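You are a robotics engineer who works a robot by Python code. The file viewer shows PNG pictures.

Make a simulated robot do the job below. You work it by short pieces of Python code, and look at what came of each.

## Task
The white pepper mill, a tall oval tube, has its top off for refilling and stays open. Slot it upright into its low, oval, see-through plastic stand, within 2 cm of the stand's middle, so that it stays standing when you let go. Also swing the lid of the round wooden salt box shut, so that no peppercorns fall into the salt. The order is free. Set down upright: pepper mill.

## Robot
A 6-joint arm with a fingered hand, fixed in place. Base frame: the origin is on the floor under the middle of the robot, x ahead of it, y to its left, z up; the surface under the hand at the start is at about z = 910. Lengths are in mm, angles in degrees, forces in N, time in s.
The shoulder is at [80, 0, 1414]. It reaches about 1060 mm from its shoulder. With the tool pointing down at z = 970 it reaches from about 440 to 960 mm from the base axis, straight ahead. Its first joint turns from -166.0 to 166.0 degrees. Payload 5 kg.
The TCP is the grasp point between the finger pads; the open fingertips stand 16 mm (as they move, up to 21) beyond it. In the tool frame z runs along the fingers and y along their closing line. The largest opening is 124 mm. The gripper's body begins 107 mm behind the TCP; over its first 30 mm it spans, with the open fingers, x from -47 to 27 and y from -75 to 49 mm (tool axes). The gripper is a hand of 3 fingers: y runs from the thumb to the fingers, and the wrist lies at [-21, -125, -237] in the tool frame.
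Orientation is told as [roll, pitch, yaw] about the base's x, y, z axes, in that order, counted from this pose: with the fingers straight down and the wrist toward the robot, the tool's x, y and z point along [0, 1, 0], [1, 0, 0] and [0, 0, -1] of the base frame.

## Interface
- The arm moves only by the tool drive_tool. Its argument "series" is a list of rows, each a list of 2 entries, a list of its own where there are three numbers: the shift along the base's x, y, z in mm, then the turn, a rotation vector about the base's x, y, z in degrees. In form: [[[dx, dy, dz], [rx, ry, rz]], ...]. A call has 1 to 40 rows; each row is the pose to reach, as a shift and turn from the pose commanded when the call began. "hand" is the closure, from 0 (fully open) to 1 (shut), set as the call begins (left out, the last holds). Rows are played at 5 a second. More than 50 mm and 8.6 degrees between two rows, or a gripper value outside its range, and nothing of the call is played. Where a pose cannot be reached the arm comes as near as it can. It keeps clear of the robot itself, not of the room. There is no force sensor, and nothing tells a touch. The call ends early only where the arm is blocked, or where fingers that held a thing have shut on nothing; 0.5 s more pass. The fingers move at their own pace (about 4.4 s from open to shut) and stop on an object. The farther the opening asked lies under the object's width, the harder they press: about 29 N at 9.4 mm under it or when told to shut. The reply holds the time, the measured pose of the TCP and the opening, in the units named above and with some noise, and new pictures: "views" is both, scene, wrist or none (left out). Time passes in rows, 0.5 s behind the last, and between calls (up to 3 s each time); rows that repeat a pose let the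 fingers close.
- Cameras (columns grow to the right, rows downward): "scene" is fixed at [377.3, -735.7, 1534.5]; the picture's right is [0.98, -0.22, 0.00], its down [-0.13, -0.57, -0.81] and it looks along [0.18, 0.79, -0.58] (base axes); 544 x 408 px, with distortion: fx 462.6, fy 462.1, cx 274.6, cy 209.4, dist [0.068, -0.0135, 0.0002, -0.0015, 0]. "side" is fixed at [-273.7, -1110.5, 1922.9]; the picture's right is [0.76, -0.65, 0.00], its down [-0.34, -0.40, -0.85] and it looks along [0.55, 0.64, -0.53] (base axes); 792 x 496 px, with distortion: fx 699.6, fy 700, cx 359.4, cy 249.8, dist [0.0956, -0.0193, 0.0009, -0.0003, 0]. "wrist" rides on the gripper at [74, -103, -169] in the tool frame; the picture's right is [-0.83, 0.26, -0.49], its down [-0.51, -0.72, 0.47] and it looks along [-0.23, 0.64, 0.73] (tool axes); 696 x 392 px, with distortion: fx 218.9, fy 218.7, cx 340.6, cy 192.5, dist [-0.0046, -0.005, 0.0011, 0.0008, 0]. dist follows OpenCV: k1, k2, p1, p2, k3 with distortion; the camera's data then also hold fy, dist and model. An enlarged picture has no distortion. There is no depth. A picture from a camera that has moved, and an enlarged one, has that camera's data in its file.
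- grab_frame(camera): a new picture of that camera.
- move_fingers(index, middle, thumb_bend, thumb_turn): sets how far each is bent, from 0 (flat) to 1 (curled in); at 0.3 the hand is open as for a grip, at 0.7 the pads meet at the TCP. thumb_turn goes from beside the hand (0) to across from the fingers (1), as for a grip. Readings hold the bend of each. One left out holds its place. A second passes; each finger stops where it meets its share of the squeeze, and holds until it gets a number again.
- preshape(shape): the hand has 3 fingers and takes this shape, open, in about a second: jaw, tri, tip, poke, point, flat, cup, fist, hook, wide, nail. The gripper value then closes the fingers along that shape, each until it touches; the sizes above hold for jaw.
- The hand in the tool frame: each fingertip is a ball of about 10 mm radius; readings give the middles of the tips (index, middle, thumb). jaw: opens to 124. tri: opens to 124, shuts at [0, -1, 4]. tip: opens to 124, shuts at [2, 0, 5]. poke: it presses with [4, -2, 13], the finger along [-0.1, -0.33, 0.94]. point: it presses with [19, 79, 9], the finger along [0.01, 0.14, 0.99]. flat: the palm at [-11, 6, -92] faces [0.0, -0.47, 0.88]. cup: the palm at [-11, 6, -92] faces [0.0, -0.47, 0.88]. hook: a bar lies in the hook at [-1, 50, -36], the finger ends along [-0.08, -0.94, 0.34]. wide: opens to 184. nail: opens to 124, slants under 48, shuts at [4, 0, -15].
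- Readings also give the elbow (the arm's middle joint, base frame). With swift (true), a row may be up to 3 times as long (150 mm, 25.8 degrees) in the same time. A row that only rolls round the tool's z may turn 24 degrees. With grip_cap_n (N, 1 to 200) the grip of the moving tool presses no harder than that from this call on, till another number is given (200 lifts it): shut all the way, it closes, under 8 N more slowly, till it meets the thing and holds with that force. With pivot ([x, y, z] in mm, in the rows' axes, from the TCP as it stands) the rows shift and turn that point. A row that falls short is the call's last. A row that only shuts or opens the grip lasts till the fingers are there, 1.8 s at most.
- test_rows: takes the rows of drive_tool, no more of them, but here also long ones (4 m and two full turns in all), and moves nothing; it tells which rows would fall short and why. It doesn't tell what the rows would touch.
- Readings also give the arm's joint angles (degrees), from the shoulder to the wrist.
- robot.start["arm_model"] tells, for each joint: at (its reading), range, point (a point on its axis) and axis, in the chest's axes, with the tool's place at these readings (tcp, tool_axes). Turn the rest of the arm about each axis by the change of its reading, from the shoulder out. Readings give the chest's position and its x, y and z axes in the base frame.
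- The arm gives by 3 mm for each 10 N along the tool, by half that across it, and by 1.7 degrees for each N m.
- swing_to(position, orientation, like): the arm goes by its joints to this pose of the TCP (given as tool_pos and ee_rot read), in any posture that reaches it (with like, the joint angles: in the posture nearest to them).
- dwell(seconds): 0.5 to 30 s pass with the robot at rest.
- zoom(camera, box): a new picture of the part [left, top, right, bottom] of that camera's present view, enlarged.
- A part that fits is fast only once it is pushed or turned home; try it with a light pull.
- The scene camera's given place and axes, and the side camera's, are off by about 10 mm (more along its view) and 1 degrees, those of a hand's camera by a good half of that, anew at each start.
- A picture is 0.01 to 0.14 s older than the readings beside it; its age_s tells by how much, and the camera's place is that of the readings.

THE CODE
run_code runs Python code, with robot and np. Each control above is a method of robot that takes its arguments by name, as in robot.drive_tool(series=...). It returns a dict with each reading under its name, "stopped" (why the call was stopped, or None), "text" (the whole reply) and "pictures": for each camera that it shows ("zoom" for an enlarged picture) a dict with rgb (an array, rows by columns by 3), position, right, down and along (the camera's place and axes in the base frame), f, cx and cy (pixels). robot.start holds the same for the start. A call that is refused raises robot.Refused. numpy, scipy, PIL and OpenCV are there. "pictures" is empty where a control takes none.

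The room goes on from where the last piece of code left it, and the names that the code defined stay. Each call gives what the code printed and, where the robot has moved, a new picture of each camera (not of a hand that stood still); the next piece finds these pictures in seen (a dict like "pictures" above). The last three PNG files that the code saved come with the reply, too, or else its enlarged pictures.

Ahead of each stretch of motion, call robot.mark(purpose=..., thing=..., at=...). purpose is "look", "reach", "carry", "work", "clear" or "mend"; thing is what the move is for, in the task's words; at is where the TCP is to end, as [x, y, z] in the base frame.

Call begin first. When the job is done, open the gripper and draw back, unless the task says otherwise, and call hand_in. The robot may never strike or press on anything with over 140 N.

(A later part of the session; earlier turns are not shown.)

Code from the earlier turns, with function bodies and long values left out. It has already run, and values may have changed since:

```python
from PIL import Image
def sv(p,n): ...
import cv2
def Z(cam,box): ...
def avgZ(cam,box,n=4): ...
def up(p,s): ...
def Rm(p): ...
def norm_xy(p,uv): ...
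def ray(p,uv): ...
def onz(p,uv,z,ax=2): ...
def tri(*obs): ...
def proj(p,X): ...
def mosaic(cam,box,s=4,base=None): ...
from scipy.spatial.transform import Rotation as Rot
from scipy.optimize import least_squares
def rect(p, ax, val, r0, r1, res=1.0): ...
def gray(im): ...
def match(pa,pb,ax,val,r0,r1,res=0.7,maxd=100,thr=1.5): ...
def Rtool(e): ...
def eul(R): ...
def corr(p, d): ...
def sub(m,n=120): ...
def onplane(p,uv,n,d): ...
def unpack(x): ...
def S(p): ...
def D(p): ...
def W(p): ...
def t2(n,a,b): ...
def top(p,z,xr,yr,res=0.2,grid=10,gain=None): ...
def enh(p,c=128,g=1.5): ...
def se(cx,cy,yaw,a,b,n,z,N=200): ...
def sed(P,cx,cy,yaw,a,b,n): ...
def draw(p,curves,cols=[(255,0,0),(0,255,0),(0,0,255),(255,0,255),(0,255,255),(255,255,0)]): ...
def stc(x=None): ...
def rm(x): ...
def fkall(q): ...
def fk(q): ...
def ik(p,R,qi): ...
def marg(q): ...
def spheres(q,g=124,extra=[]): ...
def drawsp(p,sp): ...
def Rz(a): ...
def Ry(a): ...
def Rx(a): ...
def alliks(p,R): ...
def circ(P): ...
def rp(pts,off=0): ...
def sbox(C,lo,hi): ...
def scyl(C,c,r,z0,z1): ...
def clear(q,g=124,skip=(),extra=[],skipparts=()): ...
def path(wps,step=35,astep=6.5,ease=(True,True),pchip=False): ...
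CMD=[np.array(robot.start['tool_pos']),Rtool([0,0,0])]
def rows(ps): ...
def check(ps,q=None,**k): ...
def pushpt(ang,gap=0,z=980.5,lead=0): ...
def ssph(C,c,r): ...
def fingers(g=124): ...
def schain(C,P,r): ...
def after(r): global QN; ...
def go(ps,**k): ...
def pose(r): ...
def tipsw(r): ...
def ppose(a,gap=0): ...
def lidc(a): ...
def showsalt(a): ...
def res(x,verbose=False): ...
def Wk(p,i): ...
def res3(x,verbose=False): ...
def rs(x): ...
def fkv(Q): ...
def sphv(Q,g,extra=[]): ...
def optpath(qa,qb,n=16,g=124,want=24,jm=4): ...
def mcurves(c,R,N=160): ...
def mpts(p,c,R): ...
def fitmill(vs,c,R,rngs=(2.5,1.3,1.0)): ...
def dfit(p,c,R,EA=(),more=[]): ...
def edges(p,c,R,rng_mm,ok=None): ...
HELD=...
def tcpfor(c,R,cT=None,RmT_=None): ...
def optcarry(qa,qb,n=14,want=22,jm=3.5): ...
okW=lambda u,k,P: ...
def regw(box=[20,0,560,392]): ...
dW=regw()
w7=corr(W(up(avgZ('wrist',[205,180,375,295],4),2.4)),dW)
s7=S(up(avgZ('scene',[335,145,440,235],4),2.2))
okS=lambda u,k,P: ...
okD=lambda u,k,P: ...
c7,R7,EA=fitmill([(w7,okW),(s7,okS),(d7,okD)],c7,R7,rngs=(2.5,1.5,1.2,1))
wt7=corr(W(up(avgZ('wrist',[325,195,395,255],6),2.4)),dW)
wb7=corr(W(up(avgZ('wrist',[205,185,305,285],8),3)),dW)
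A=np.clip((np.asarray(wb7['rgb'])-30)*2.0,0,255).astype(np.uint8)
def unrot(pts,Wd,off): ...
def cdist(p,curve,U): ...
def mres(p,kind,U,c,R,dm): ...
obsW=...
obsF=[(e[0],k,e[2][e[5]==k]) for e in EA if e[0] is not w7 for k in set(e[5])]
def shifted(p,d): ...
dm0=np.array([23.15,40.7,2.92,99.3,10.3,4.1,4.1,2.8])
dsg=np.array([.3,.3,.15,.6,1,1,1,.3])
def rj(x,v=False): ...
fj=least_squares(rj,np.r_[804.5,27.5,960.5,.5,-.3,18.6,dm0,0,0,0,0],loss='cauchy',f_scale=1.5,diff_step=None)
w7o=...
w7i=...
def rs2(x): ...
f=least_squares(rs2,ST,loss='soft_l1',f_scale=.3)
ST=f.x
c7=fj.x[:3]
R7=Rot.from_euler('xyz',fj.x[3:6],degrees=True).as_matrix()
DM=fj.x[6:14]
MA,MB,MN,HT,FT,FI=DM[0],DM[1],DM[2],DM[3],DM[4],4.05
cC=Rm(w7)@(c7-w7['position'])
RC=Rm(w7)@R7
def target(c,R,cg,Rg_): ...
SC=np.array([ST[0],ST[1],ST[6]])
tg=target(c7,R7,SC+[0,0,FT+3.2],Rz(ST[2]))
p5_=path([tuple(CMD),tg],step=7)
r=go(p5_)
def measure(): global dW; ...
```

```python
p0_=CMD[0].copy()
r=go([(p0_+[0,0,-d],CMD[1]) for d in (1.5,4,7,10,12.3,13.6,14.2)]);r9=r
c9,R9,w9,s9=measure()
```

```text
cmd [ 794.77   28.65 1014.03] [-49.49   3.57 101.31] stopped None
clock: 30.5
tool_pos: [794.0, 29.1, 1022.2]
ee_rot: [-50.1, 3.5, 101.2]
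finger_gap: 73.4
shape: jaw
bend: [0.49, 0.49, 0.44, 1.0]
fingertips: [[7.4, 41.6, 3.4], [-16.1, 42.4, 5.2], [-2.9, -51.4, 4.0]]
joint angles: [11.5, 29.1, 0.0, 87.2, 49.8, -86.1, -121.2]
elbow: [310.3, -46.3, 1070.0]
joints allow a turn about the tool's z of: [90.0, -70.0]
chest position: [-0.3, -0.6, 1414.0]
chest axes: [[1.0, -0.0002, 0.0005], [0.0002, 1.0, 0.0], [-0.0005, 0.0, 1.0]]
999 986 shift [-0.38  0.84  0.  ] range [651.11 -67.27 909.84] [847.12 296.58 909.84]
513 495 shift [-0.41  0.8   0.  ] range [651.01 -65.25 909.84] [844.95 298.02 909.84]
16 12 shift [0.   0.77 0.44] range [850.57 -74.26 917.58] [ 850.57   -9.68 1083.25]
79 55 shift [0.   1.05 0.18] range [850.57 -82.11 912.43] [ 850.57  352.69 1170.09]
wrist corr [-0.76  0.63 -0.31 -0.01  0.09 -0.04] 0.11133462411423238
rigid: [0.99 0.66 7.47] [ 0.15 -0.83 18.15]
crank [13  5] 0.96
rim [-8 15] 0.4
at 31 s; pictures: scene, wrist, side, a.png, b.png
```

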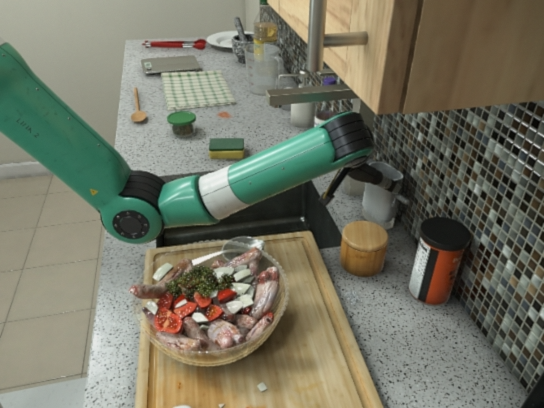

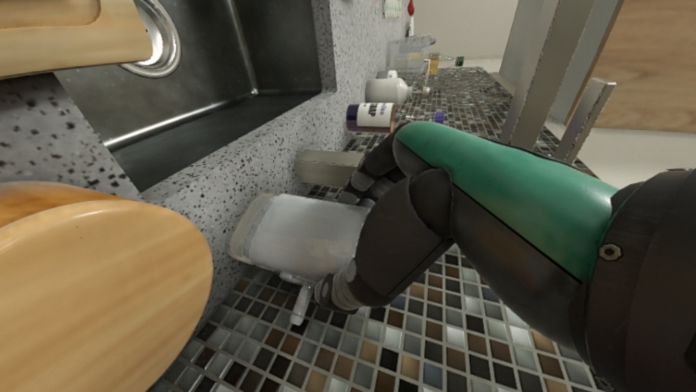

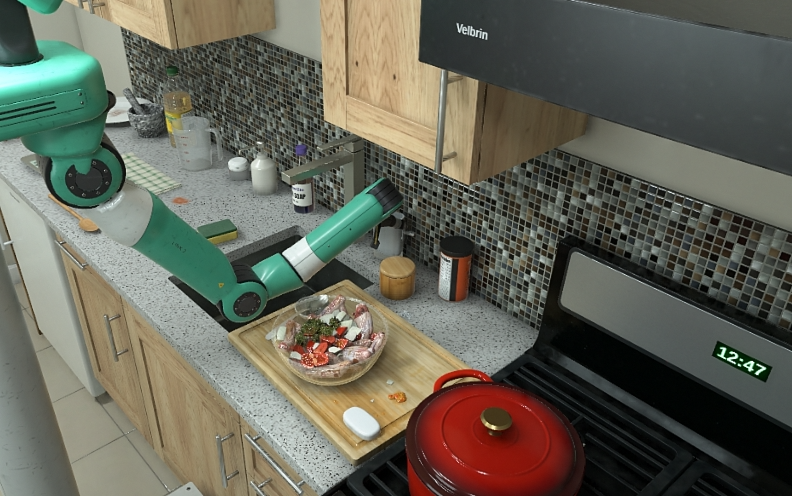

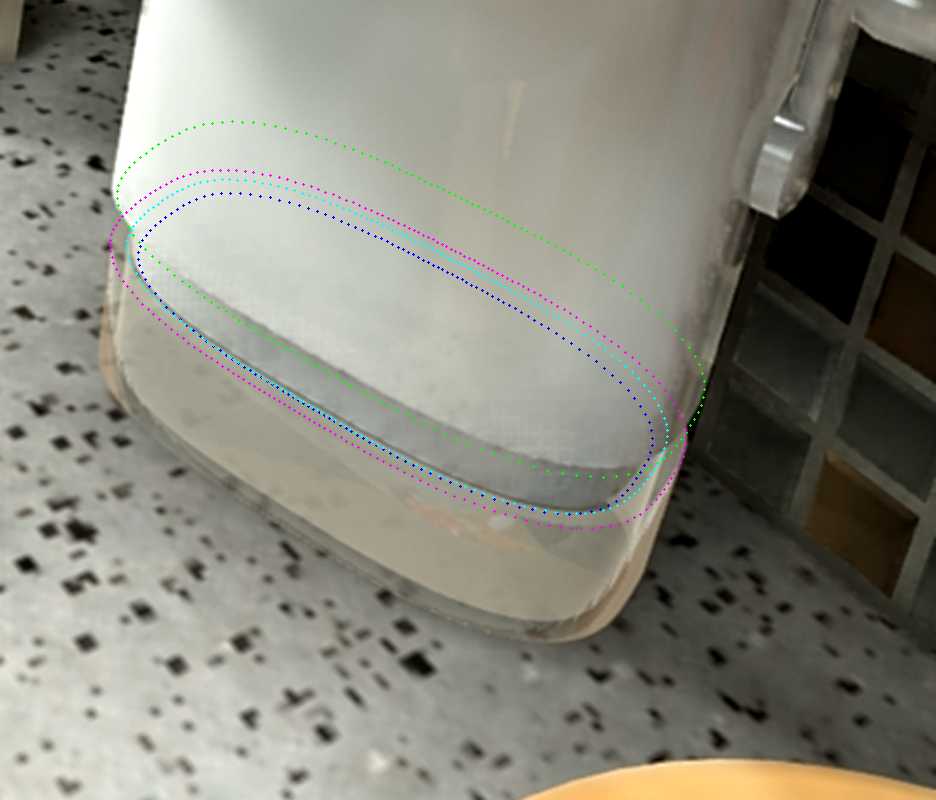

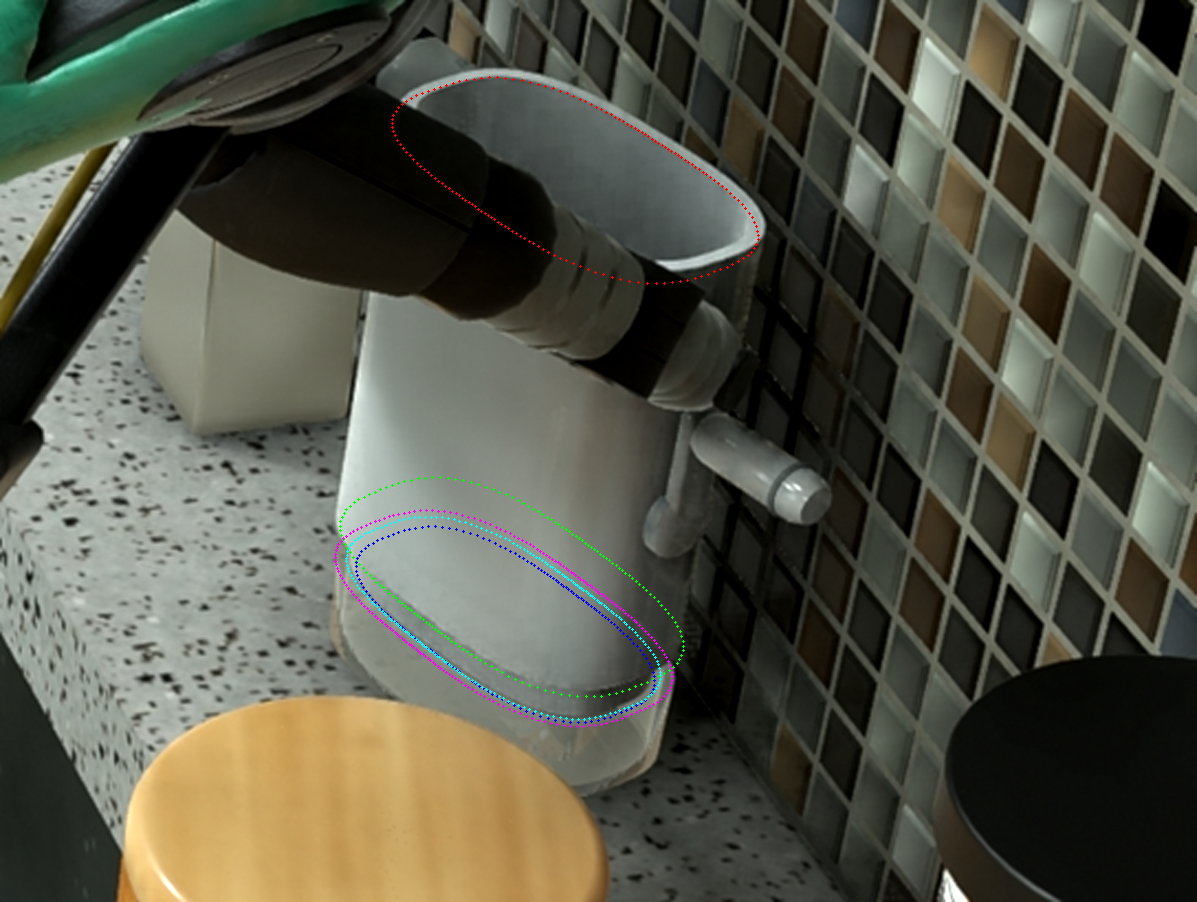

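```python
dW9=dW.copy()
wb9=corr(W(up(avgZ('wrist',[220,186,310,276],8),3)),dW)
A=np.clip((np.asarray(wb9['rgb'])-30)*2.0,0,255).astype(np.uint8);print(A.shape)
Image.fromarray(np.rot90(A)[700:1550]).save('a.png')
sb9=S(up(avgZ('scene',[352,196,404,235],10),2.4))
sv(enh(sb9,100,2.5),'b.png')
db9=D(up(avgZ('side',[364,232,412,262],10),1.6))
sv(enh(db9,100,2.2),'c.png')
```

```text
(1170, 2088, 3)
at 31 s; pictures: a.png, b.png, c.png
```

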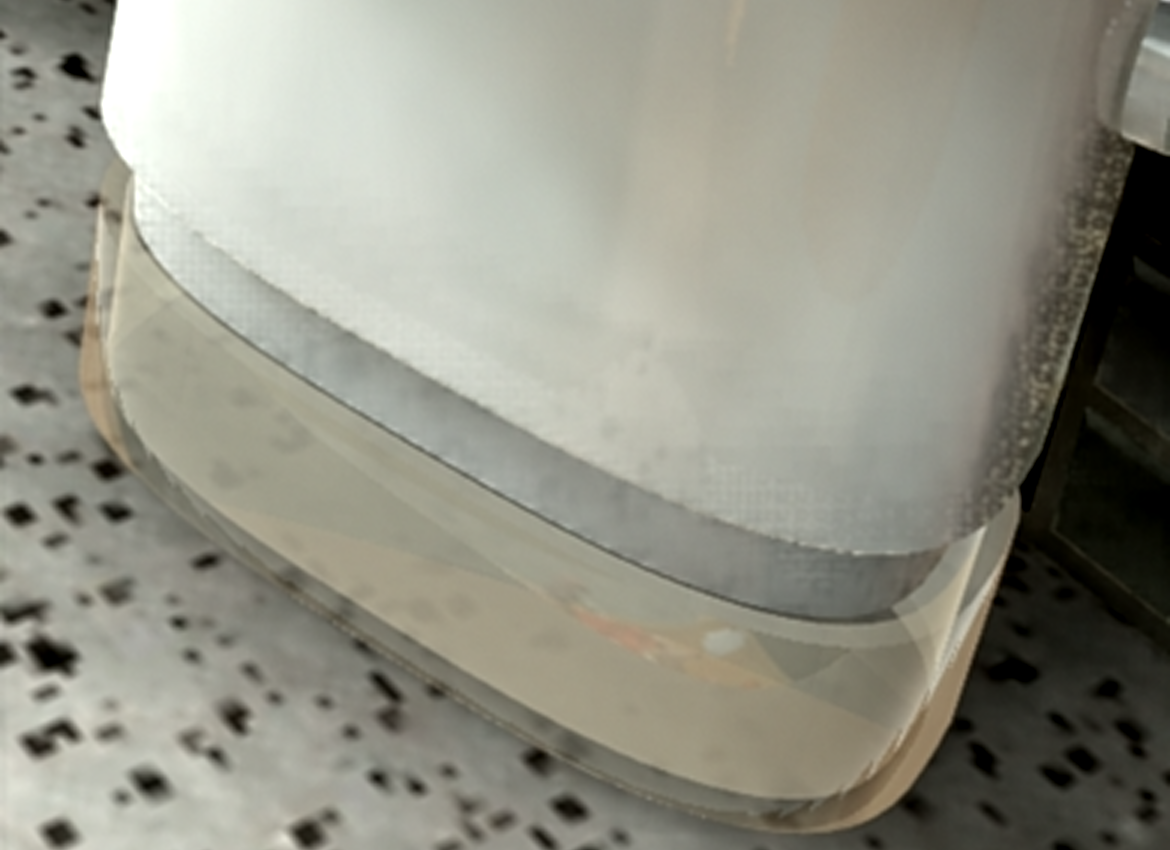

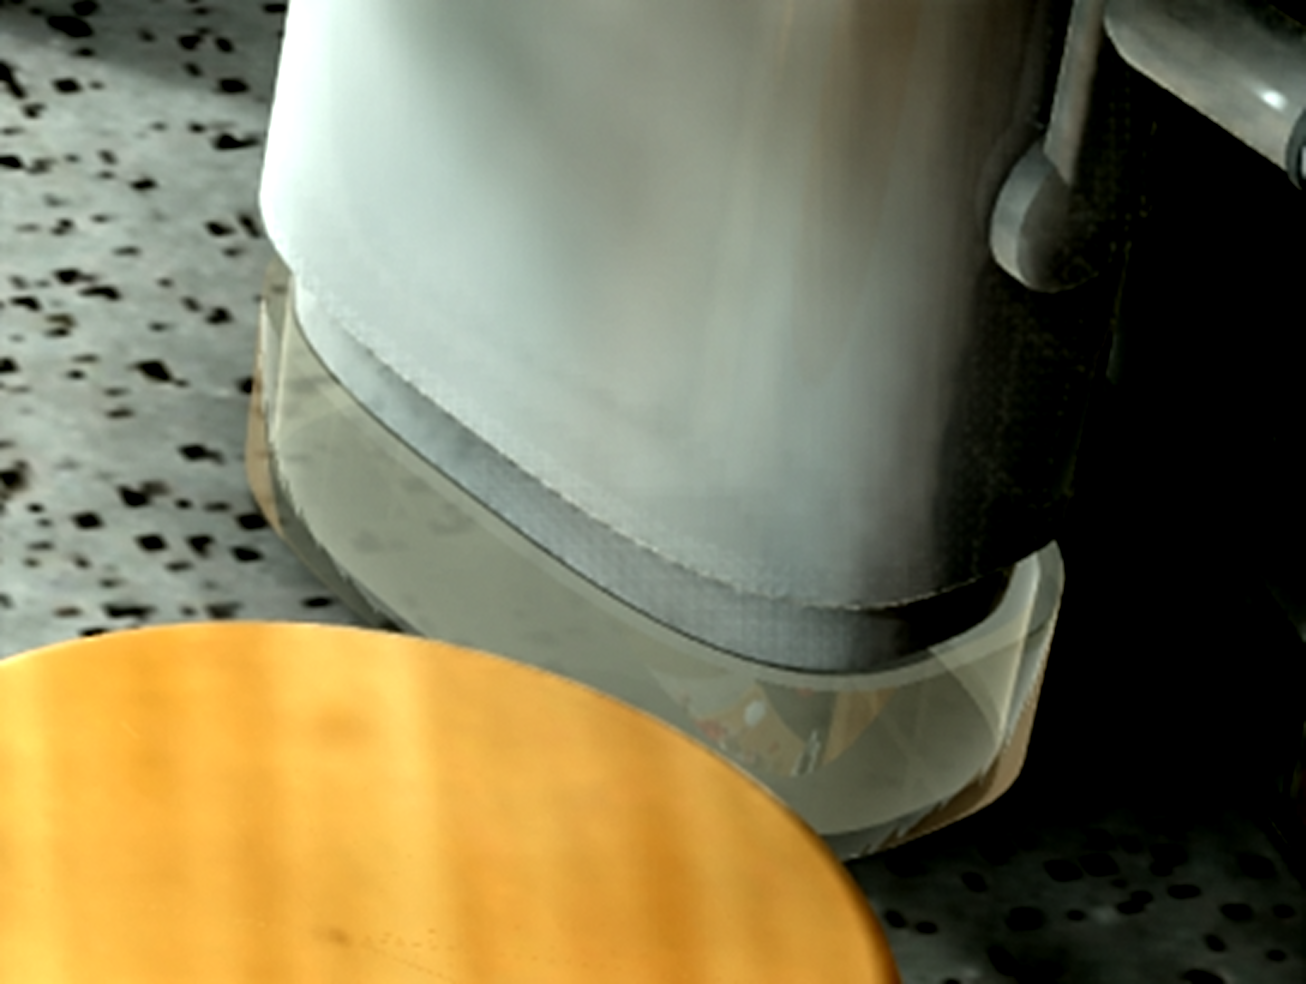

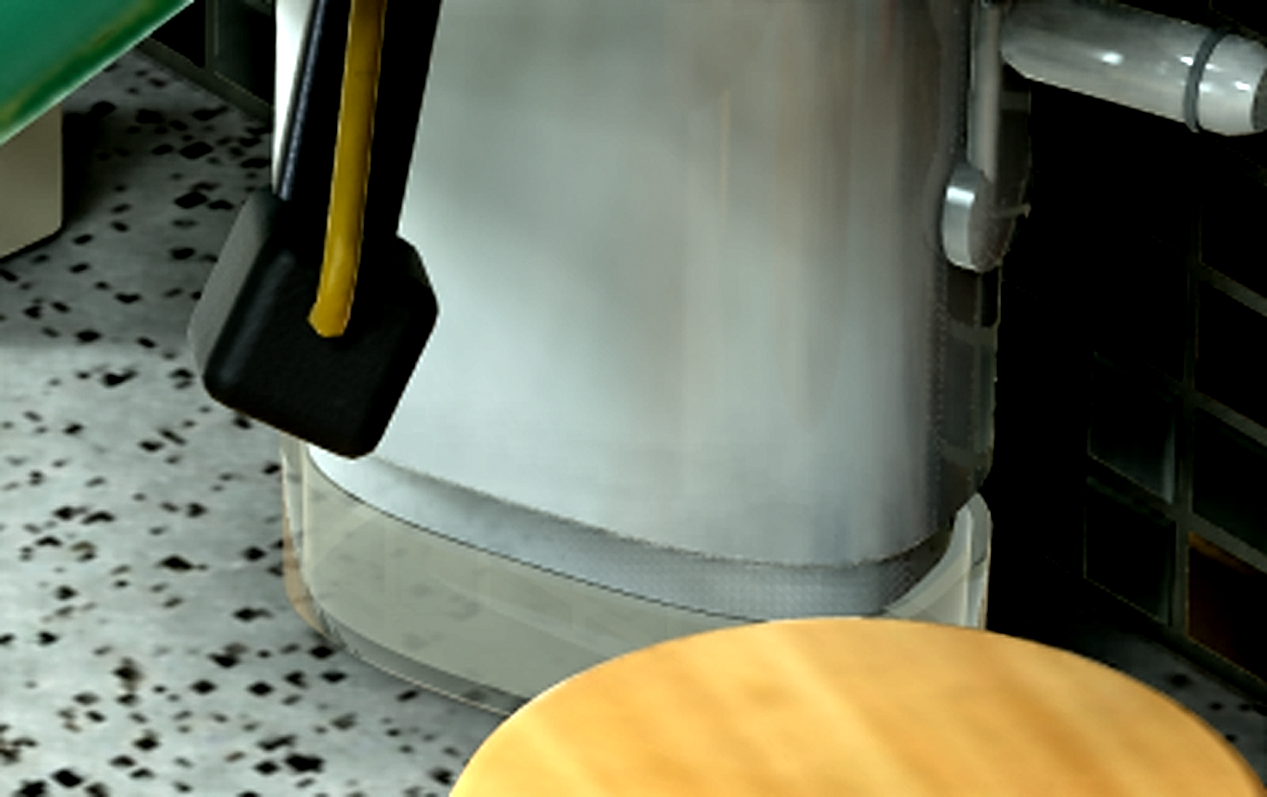

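```python
wt9=corr(W(up(avgZ('wrist',[325,195,395,255],6),2.4)),dW)
A=np.clip((np.asarray(wt9['rgb'])-20)*2.2,0,255).astype(np.uint8)
Image.fromarray(np.rot90(A)[400:1100]).save('a.png')
d9=D(up(avgZ('side',[350,200,440,270],4),1.8))
obsW9=[(wb9,'sil',unrot([(113,10),(102,90),(1045,440),(1075,340),(1105,240),(1130,160)],2088,700)),
(wb9,'body',unrot([(106,132),(130,166),(200,234),(280,290),(380,351),(480,406),(580,459),(680,503),(770,537),(850,553),(920,552),(975,528),(1020,485)],2088,700)),
(wb9,'foot',unrot([(137,230),(165,272),(220,322),(300,377),(400,438),(500,492),(600,544),(700,587),(780,612),(840,619),(890,608),(925,582)],2088,700)),
(sb9,'foot',np.array([(298,315),(325,366),(380,421),(460,487),(560,561),(660,622),(750,658),(820,670),(880,664),(940,645),(995,607)],float)),
(sb9,'body',np.array([(268,240),(290,270),(380,355),(460,423),(560,494),(660,551),(760,592),(850,607),(930,597),(1000,572)],float))]
def fit2(obsW,views_,x0,it=(2,1.2)):
    x=np.r_[x0]
    for rg in it:
        c=x[:3];R=Rot.from_euler('xyz',x[3:6],degrees=True).as_matrix();oF=[]
        for p,ok in views_:
            e=edges(p,c,R,rg,ok);K=np.array([z[4] for z in e]);U=np.array([z[1] for z in e]);oF+=[(p,k,U[K==k]) for k in set(K)]
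        def rj(x,v=False):
            c=x[:3];R=Rot.from_euler('xyz',x[3:6],degrees=True).as_matrix();o=[]
            for p,k,U in obsW:
                e=mres(p,k,U,c,R,DM);o.append(e/.12)
                if v: print('M',k,e.mean().round(2),e.std().round(2))
            for p,k,U in oF:
                e=mres(p,k,U,c,R,DM);o.append(e/.35)
                if v: print('A',k,np.median(e).round(2),np.median(np.abs(e)).round(2))
            return np.concatenate(o)
        f=least_squares(rj,x,loss='cauchy',f_scale=2);x=f.x
    rj(x,True);print(x,x[:3]-SC);return x[:3],Rot.from_euler('xyz',x[3:6],degrees=True).as_matrix()
c9,R9=fit2(obsW9,[(shifted(s9,fj.x[14:16]),okS),(shifted(d9,fj.x[16:18]),okD)],[804.3,26,940,-.8,.5,18.1],it=(2.5,1.5,1))
print('foot centre in stand frame',(c9-R9[:,2]*FT-SC)@Rz(ST[2]))
Image.fromarray(np.rot90(draw(enh(wb9,94,2),mcurves(c9,R9)[:3]+stc()[:2]))[700:1550]).save('b.png')
Image.fromarray(draw(enh(sb9,100,2.5),mcurves(c9,R9)[:3]+stc()[:2])).save('c.png')
```

```text
M sil 0.03 0.18
M body -0.08 0.11
M foot -0.11 0.15
M foot -0.06 0.05
M body -0.1 0.15
A body -0.08 0.1
A foot 0.3 0.33
A top 0.02 0.03
A sil -0.1 0.23
A in 0.12 0.12
A body 0.62 0.62
A foot 0.48 0.48
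A top -0.8 0.8
A sil 0.05 0.06
A in 0.86 0.86
[804.26  26.36 939.46  -0.08   1.27  18.13] [-0.46  0.25  9.03]
foot centre in stand frame [-0.58  0.36 -0.88]
at 31 s; pictures: a.png, b.png, c.png
```

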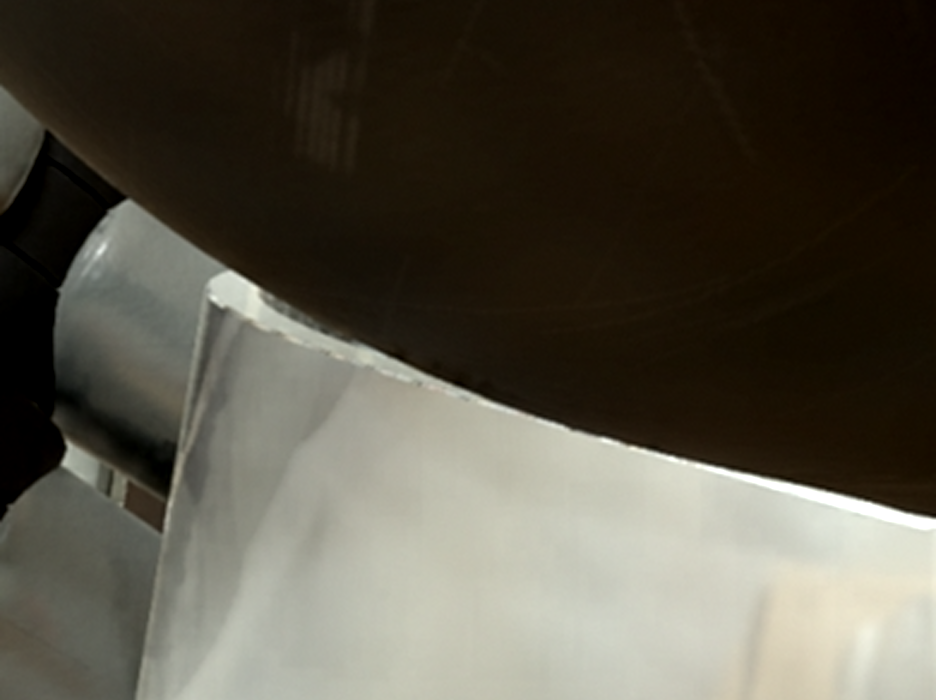

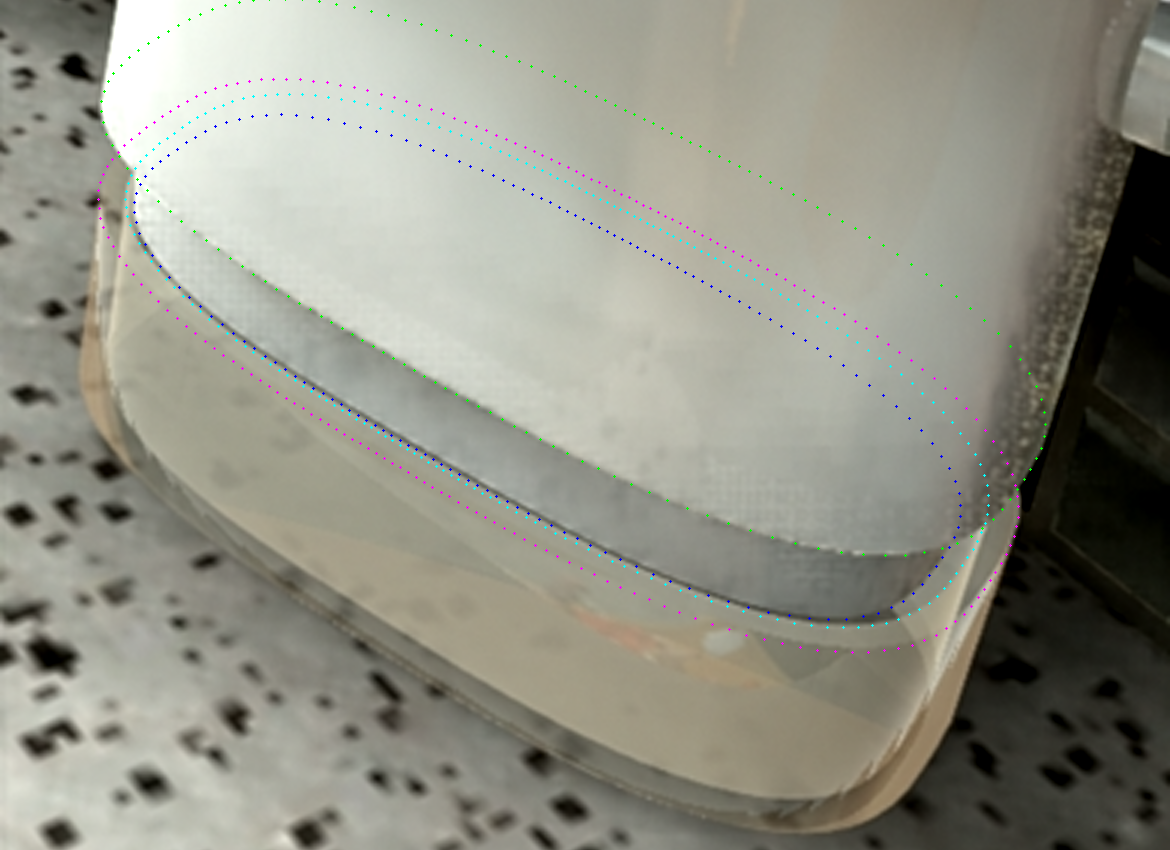

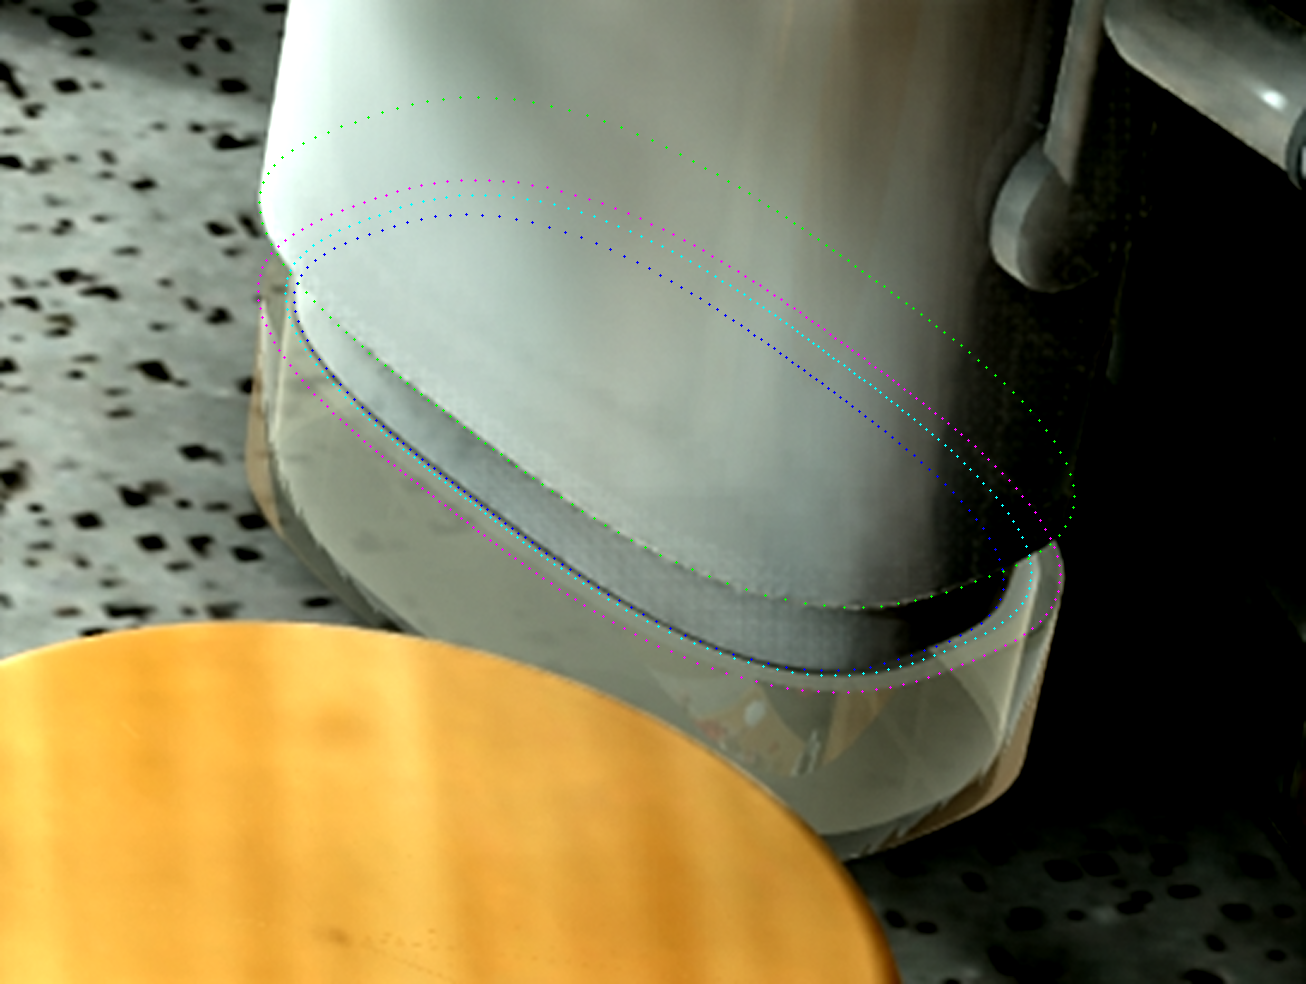

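```python
Rs=Rz(ST[2])
robot.mark(purpose='mend',thing='pepper mill',at=[float(v) for v in CMD[0]+Rs@[0.7,-0.2,0]])
p0_=CMD[0].copy()
r=go([(p0_+Rs@np.array(d),CMD[1]) for d in ([0,0,3],[0,0,6.5],[0.3,-0.1,9],[0.7,-0.2,10])]);r10=r
c10,R10,w10,s10=measure()
wb10=corr(W(up(avgZ('wrist',[220,186,310,276],8),3)),dW)
Image.fromarray(np.rot90(np.clip((np.asarray(wb10['rgb'])-30)*2.0,0,255).astype(np.uint8))[700:1550]).save('a.png')
sb10=S(up(avgZ('scene',[352,196,404,235],10),2.4));sv(enh(sb10,100,2.5),'b.png')
wt10=corr(W(up(avgZ('wrist',[325,195,395,255],6),2.4)),dW)
Image.fromarray(np.rot90(np.clip((np.asarray(wt10['rgb'])-20)*2.2,0,255).astype(np.uint8))[400:1100]).save('c.png')
```

```text
cmd [ 795.5    28.68 1024.03] [-49.49   3.57 101.31] stopped None
clock: 31.6
tool_pos: [795.2, 28.6, 1022.5]
ee_rot: [-49.5, 3.8, 101.3]
finger_gap: 72.7
shape: jaw
bend: [0.49, 0.49, 0.44, 0.99]
fingertips: [[8.1, 41.3, 6.1], [-14.4, 42.0, 4.3], [-0.1, -51.4, 3.2]]
joint angles: [11.3, 29.4, 0.0, 87.3, 49.3, -86.8, -120.7]
elbow: [313.1, -43.4, 1071.1]
joints allow a turn about the tool's z of: [90.0, -70.0]
chest position: [-0.5, -0.2, 1413.4]
chest axes: [[1.0, -0.0002, 0.0], [0.0002, 1.0, 0.0], [0.0, 0.0, 1.0]]
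1113 1098 shift [-0.68  0.19  0.  ] range [651.11 -74.31 909.84] [847.12 298.13 909.84]
533 509 shift [-0.8  -0.24  0.  ] range [653.78 -74.45 909.84] [847.38 298.02 909.84]
24 19 shift [ 0.    0.88 -0.29] range [850.57 -85.3  917.58] [ 850.57  -15.81 1083.25]
71 49 shift [ 0.    1.06 -0.51] range [850.57 -82.11 917.6 ] [ 850.57  392.93 1135.13]
wrist corr [-0.71  0.47 -0.57 -0.04  0.17 -0.07] 0.11374491555835675
rigid: [ 0.56 -0.06  9.14] [-0.09 -0.23 18.21]
crank [-2 -1] 0.97
rim [4 4] 0.81
at 32 s; pictures: scene, wrist, side, a.png, b.png, c.png
```

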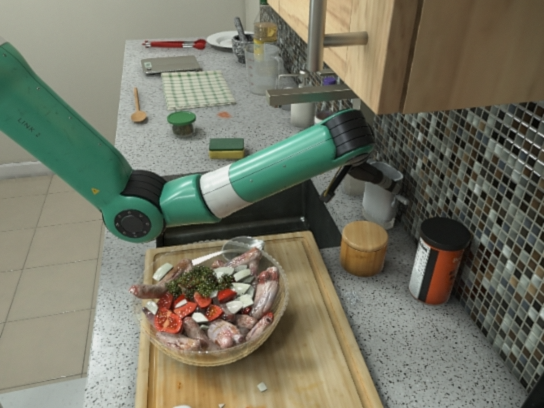

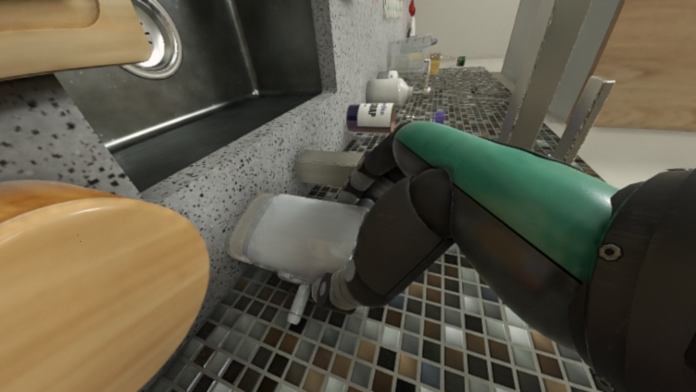

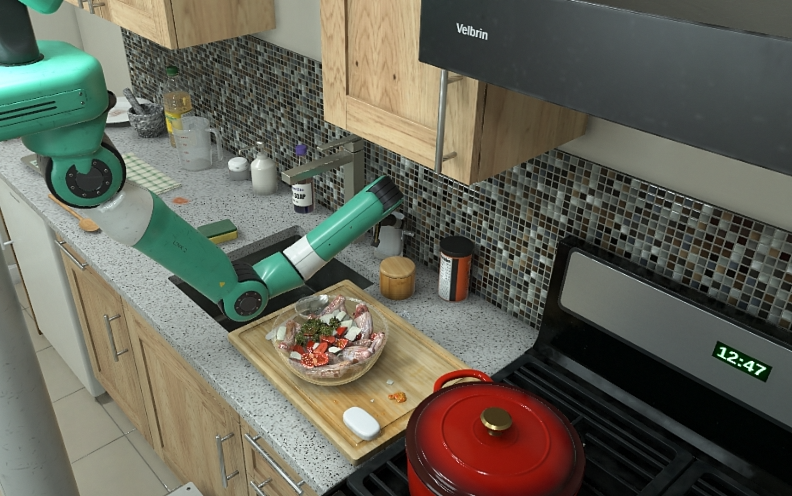

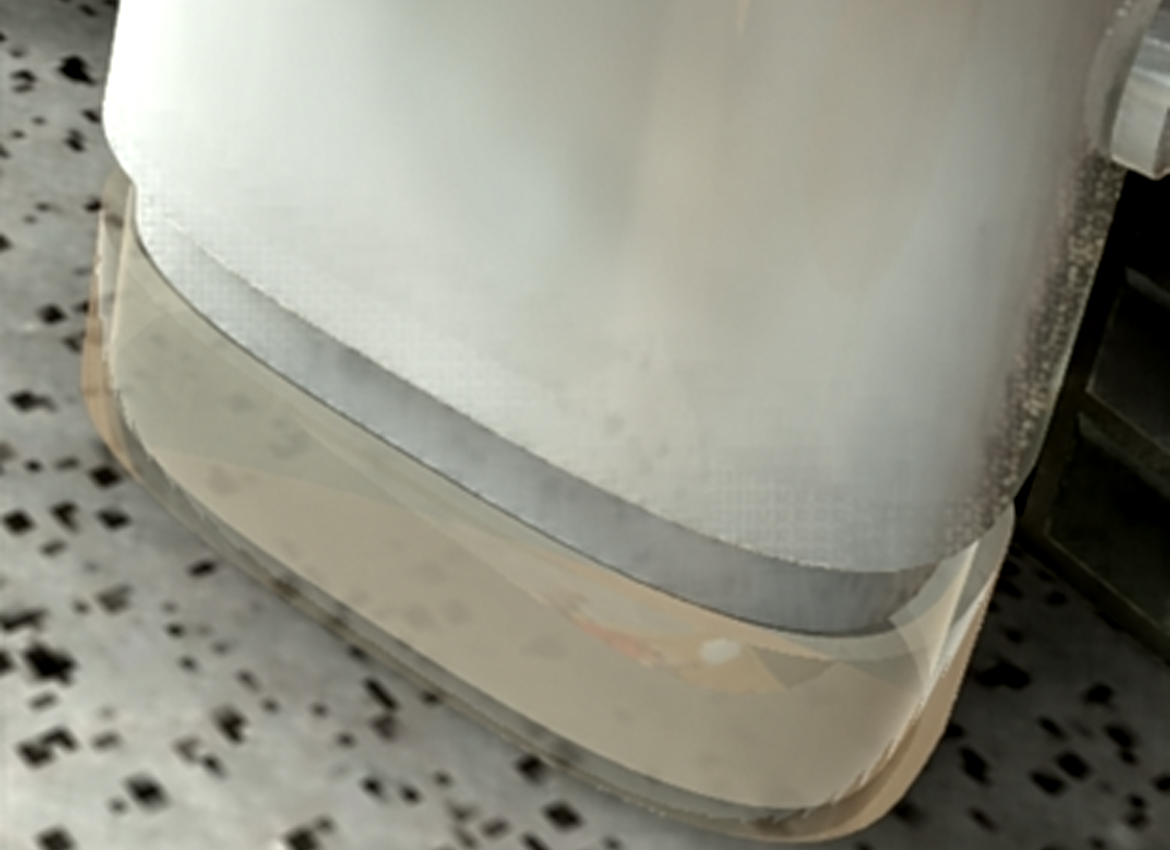

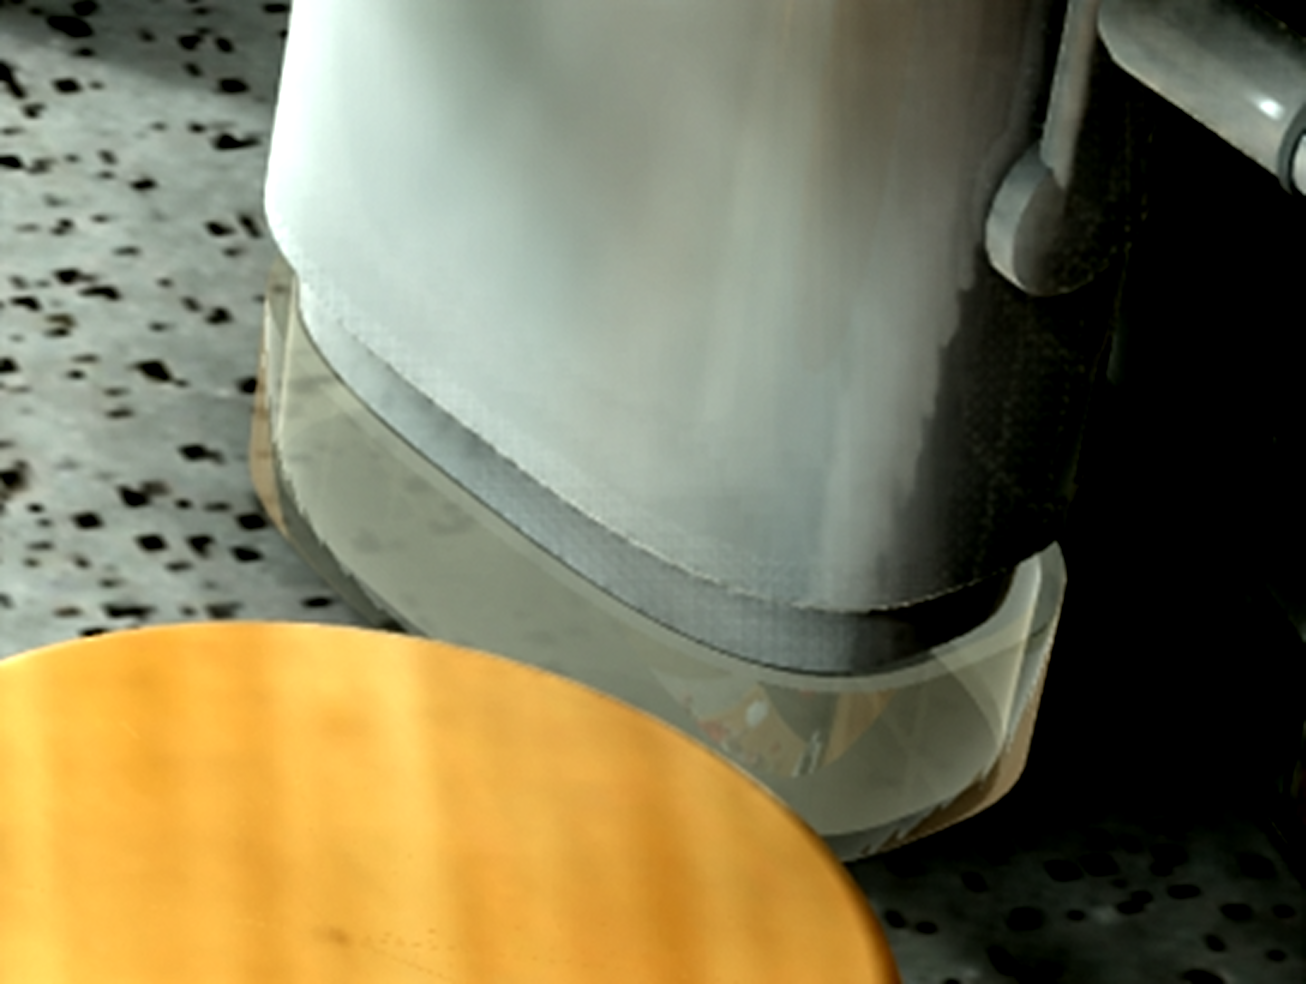

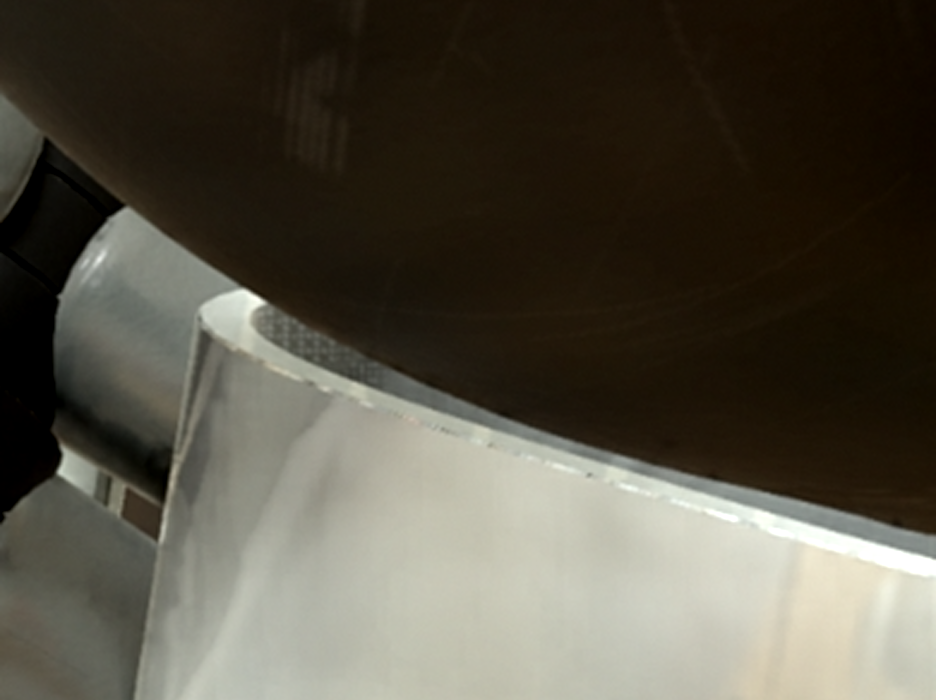

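```python
obs10=[(wb10,'sil',unrot([(117,10),(105,105),(1037,450),(1070,345),(1100,245),(1122,180)],2088,700)),
(wb10,'body',unrot([(110,148),(133,181),(200,244),(280,300),(380,362),(480,419),(580,474),(680,520),(770,555),(850,571),(910,570),(970,547),(1012,505)],2088,700)),
(wb10,'foot',unrot([(139,238),(167,279),(220,329),(300,386),(400,448),(500,505),(600,558),(700,602),(780,627),(840,634),(885,624),(920,597)],2088,700)),
(wt10,'top',unrot([(240,289),(212,297),(199,316),(225,344),(280,372),(350,400),(430,427),(560,468),(700,510),(830,549),(925,574)],1670,400)),
(wt10,'in',unrot([(266,305),(252,319),(275,345),(330,372),(410,402),(520,439),(650,479),(790,520),(920,554)],1670,400)),
(wt10,'sil',unrot([(194,340),(174,460),(160,540),(138,690)],1670,400))]
c10,R10=fit2(obs10,[(shifted(s10,fj.x[14:16]),okS)],[804.5,26,939.5,0,1,18.1],it=(2,1))
fc=c10-R10[:,2]*FT;print('foot',fc-SC)
tg=target(fc,R10,fc+[0.8,0,2.0],Rz(ST[2]));print(tg[0]-CMD[0],Rot.from_matrix(tg[1]@CMD[1].T).as_rotvec(degrees=True))
if np.linalg.norm(tg[0]-CMD[0])<5:
    r=go([(CMD[0]+[0,0,1.6],CMD[1]),tg]);r11=r
    c11,R11,w11,s11=measure()
    def closeups():
        wb=corr(W(up(avgZ('wrist',[220,186,310,276],8),3)),dW)
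        Image.fromarray(np.rot90(np.clip((np.asarray(wb['rgb'])-30)*2.0,0,255).astype(np.uint8))[700:1550]).save('a.png')
        sb=S(up(avgZ('scene',[352,196,404,235],10),2.4));sv(enh(sb,100,2.5),'b.png')
        wt=corr(W(up(avgZ('wrist',[325,195,395,255],6),2.4)),dW)
        Image.fromarray(np.rot90(np.clip((np.asarray(wt['rgb'])-20)*2.2,0,255).astype(np.uint8))[400:1100]).save('c.png');return wb,sb,wt
    wb11,sb11,wt11=closeups()
```

```text
M sil -0.1 0.12
M body -0.08 0.14
M foot 0.01 0.21
M top 0.06 0.04
M in -0.02 0.06
M sil 0.03 0.06
A body -0.0 0.1
A foot 0.41 0.41
A top -0.05 0.05
A sil -0.04 0.13
A in 0.06 0.06
[804.3   25.93 940.03   0.23   0.46  17.77] [-0.43 -0.17  9.59]
foot [-0.52 -0.16 -0.31]
[-0.05  0.07  1.92] [-0.07 -0.51  0.35]
cmd [ 795.45   28.74 1025.95] [-49.97   3.74 101.63] stopped None
clock: 32.3
tool_pos: [795.2, 29.3, 1024.8]
ee_rot: [-49.9, 4.1, 101.8]
finger_gap: 72.4
shape: jaw
bend: [0.49, 0.49, 0.44, 0.99]
fingertips: [[8.1, 41.3, 6.1], [-14.4, 42.0, 4.3], [1.9, -51.6, 5.0]]
joint angles: [11.4, 29.5, 0.0, 87.3, 49.5, -87.0, -121.3]
elbow: [313.1, -43.4, 1071.1]
joints allow a turn about the tool's z of: [90.0, -70.0]
chest position: [-0.4, -0.2, 1413.4]
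chest axes: [[1.0, -0.0002, -0.0001], [0.0002, 1.0, 0.0], [0.0001, 0.0, 1.0]]
1051 1038 shift [2.09 1.28 0.  ] range [651.11 -67.27 909.84] [841.51 296.58 909.84]
516 488 shift [1.18 1.3  0.  ] range [658.55 -55.01 909.84] [839.82 297.58 909.84]
21 19 shift [0.   0.76 3.69] range [850.57 -82.47 920.35] [ 850.57  -15.81 1059.73]
76 55 shift [0.   1.41 2.22] range [850.57 -64.17 924.97] [ 850.57  392.93 1150.38]
wrist corr [-1.11 -1.33 -0.81 -0.21 -0.1   0.6 ] 0.11391060762281313
rigid: [ 0.28 -0.27  9.88] [-0.1  -0.19 18.23]
crank [-6 -5] 0.95
rim [2 4] 0.84
at 32 s; pictures: scene, wrist, side, a.png, b.png, c.png
```

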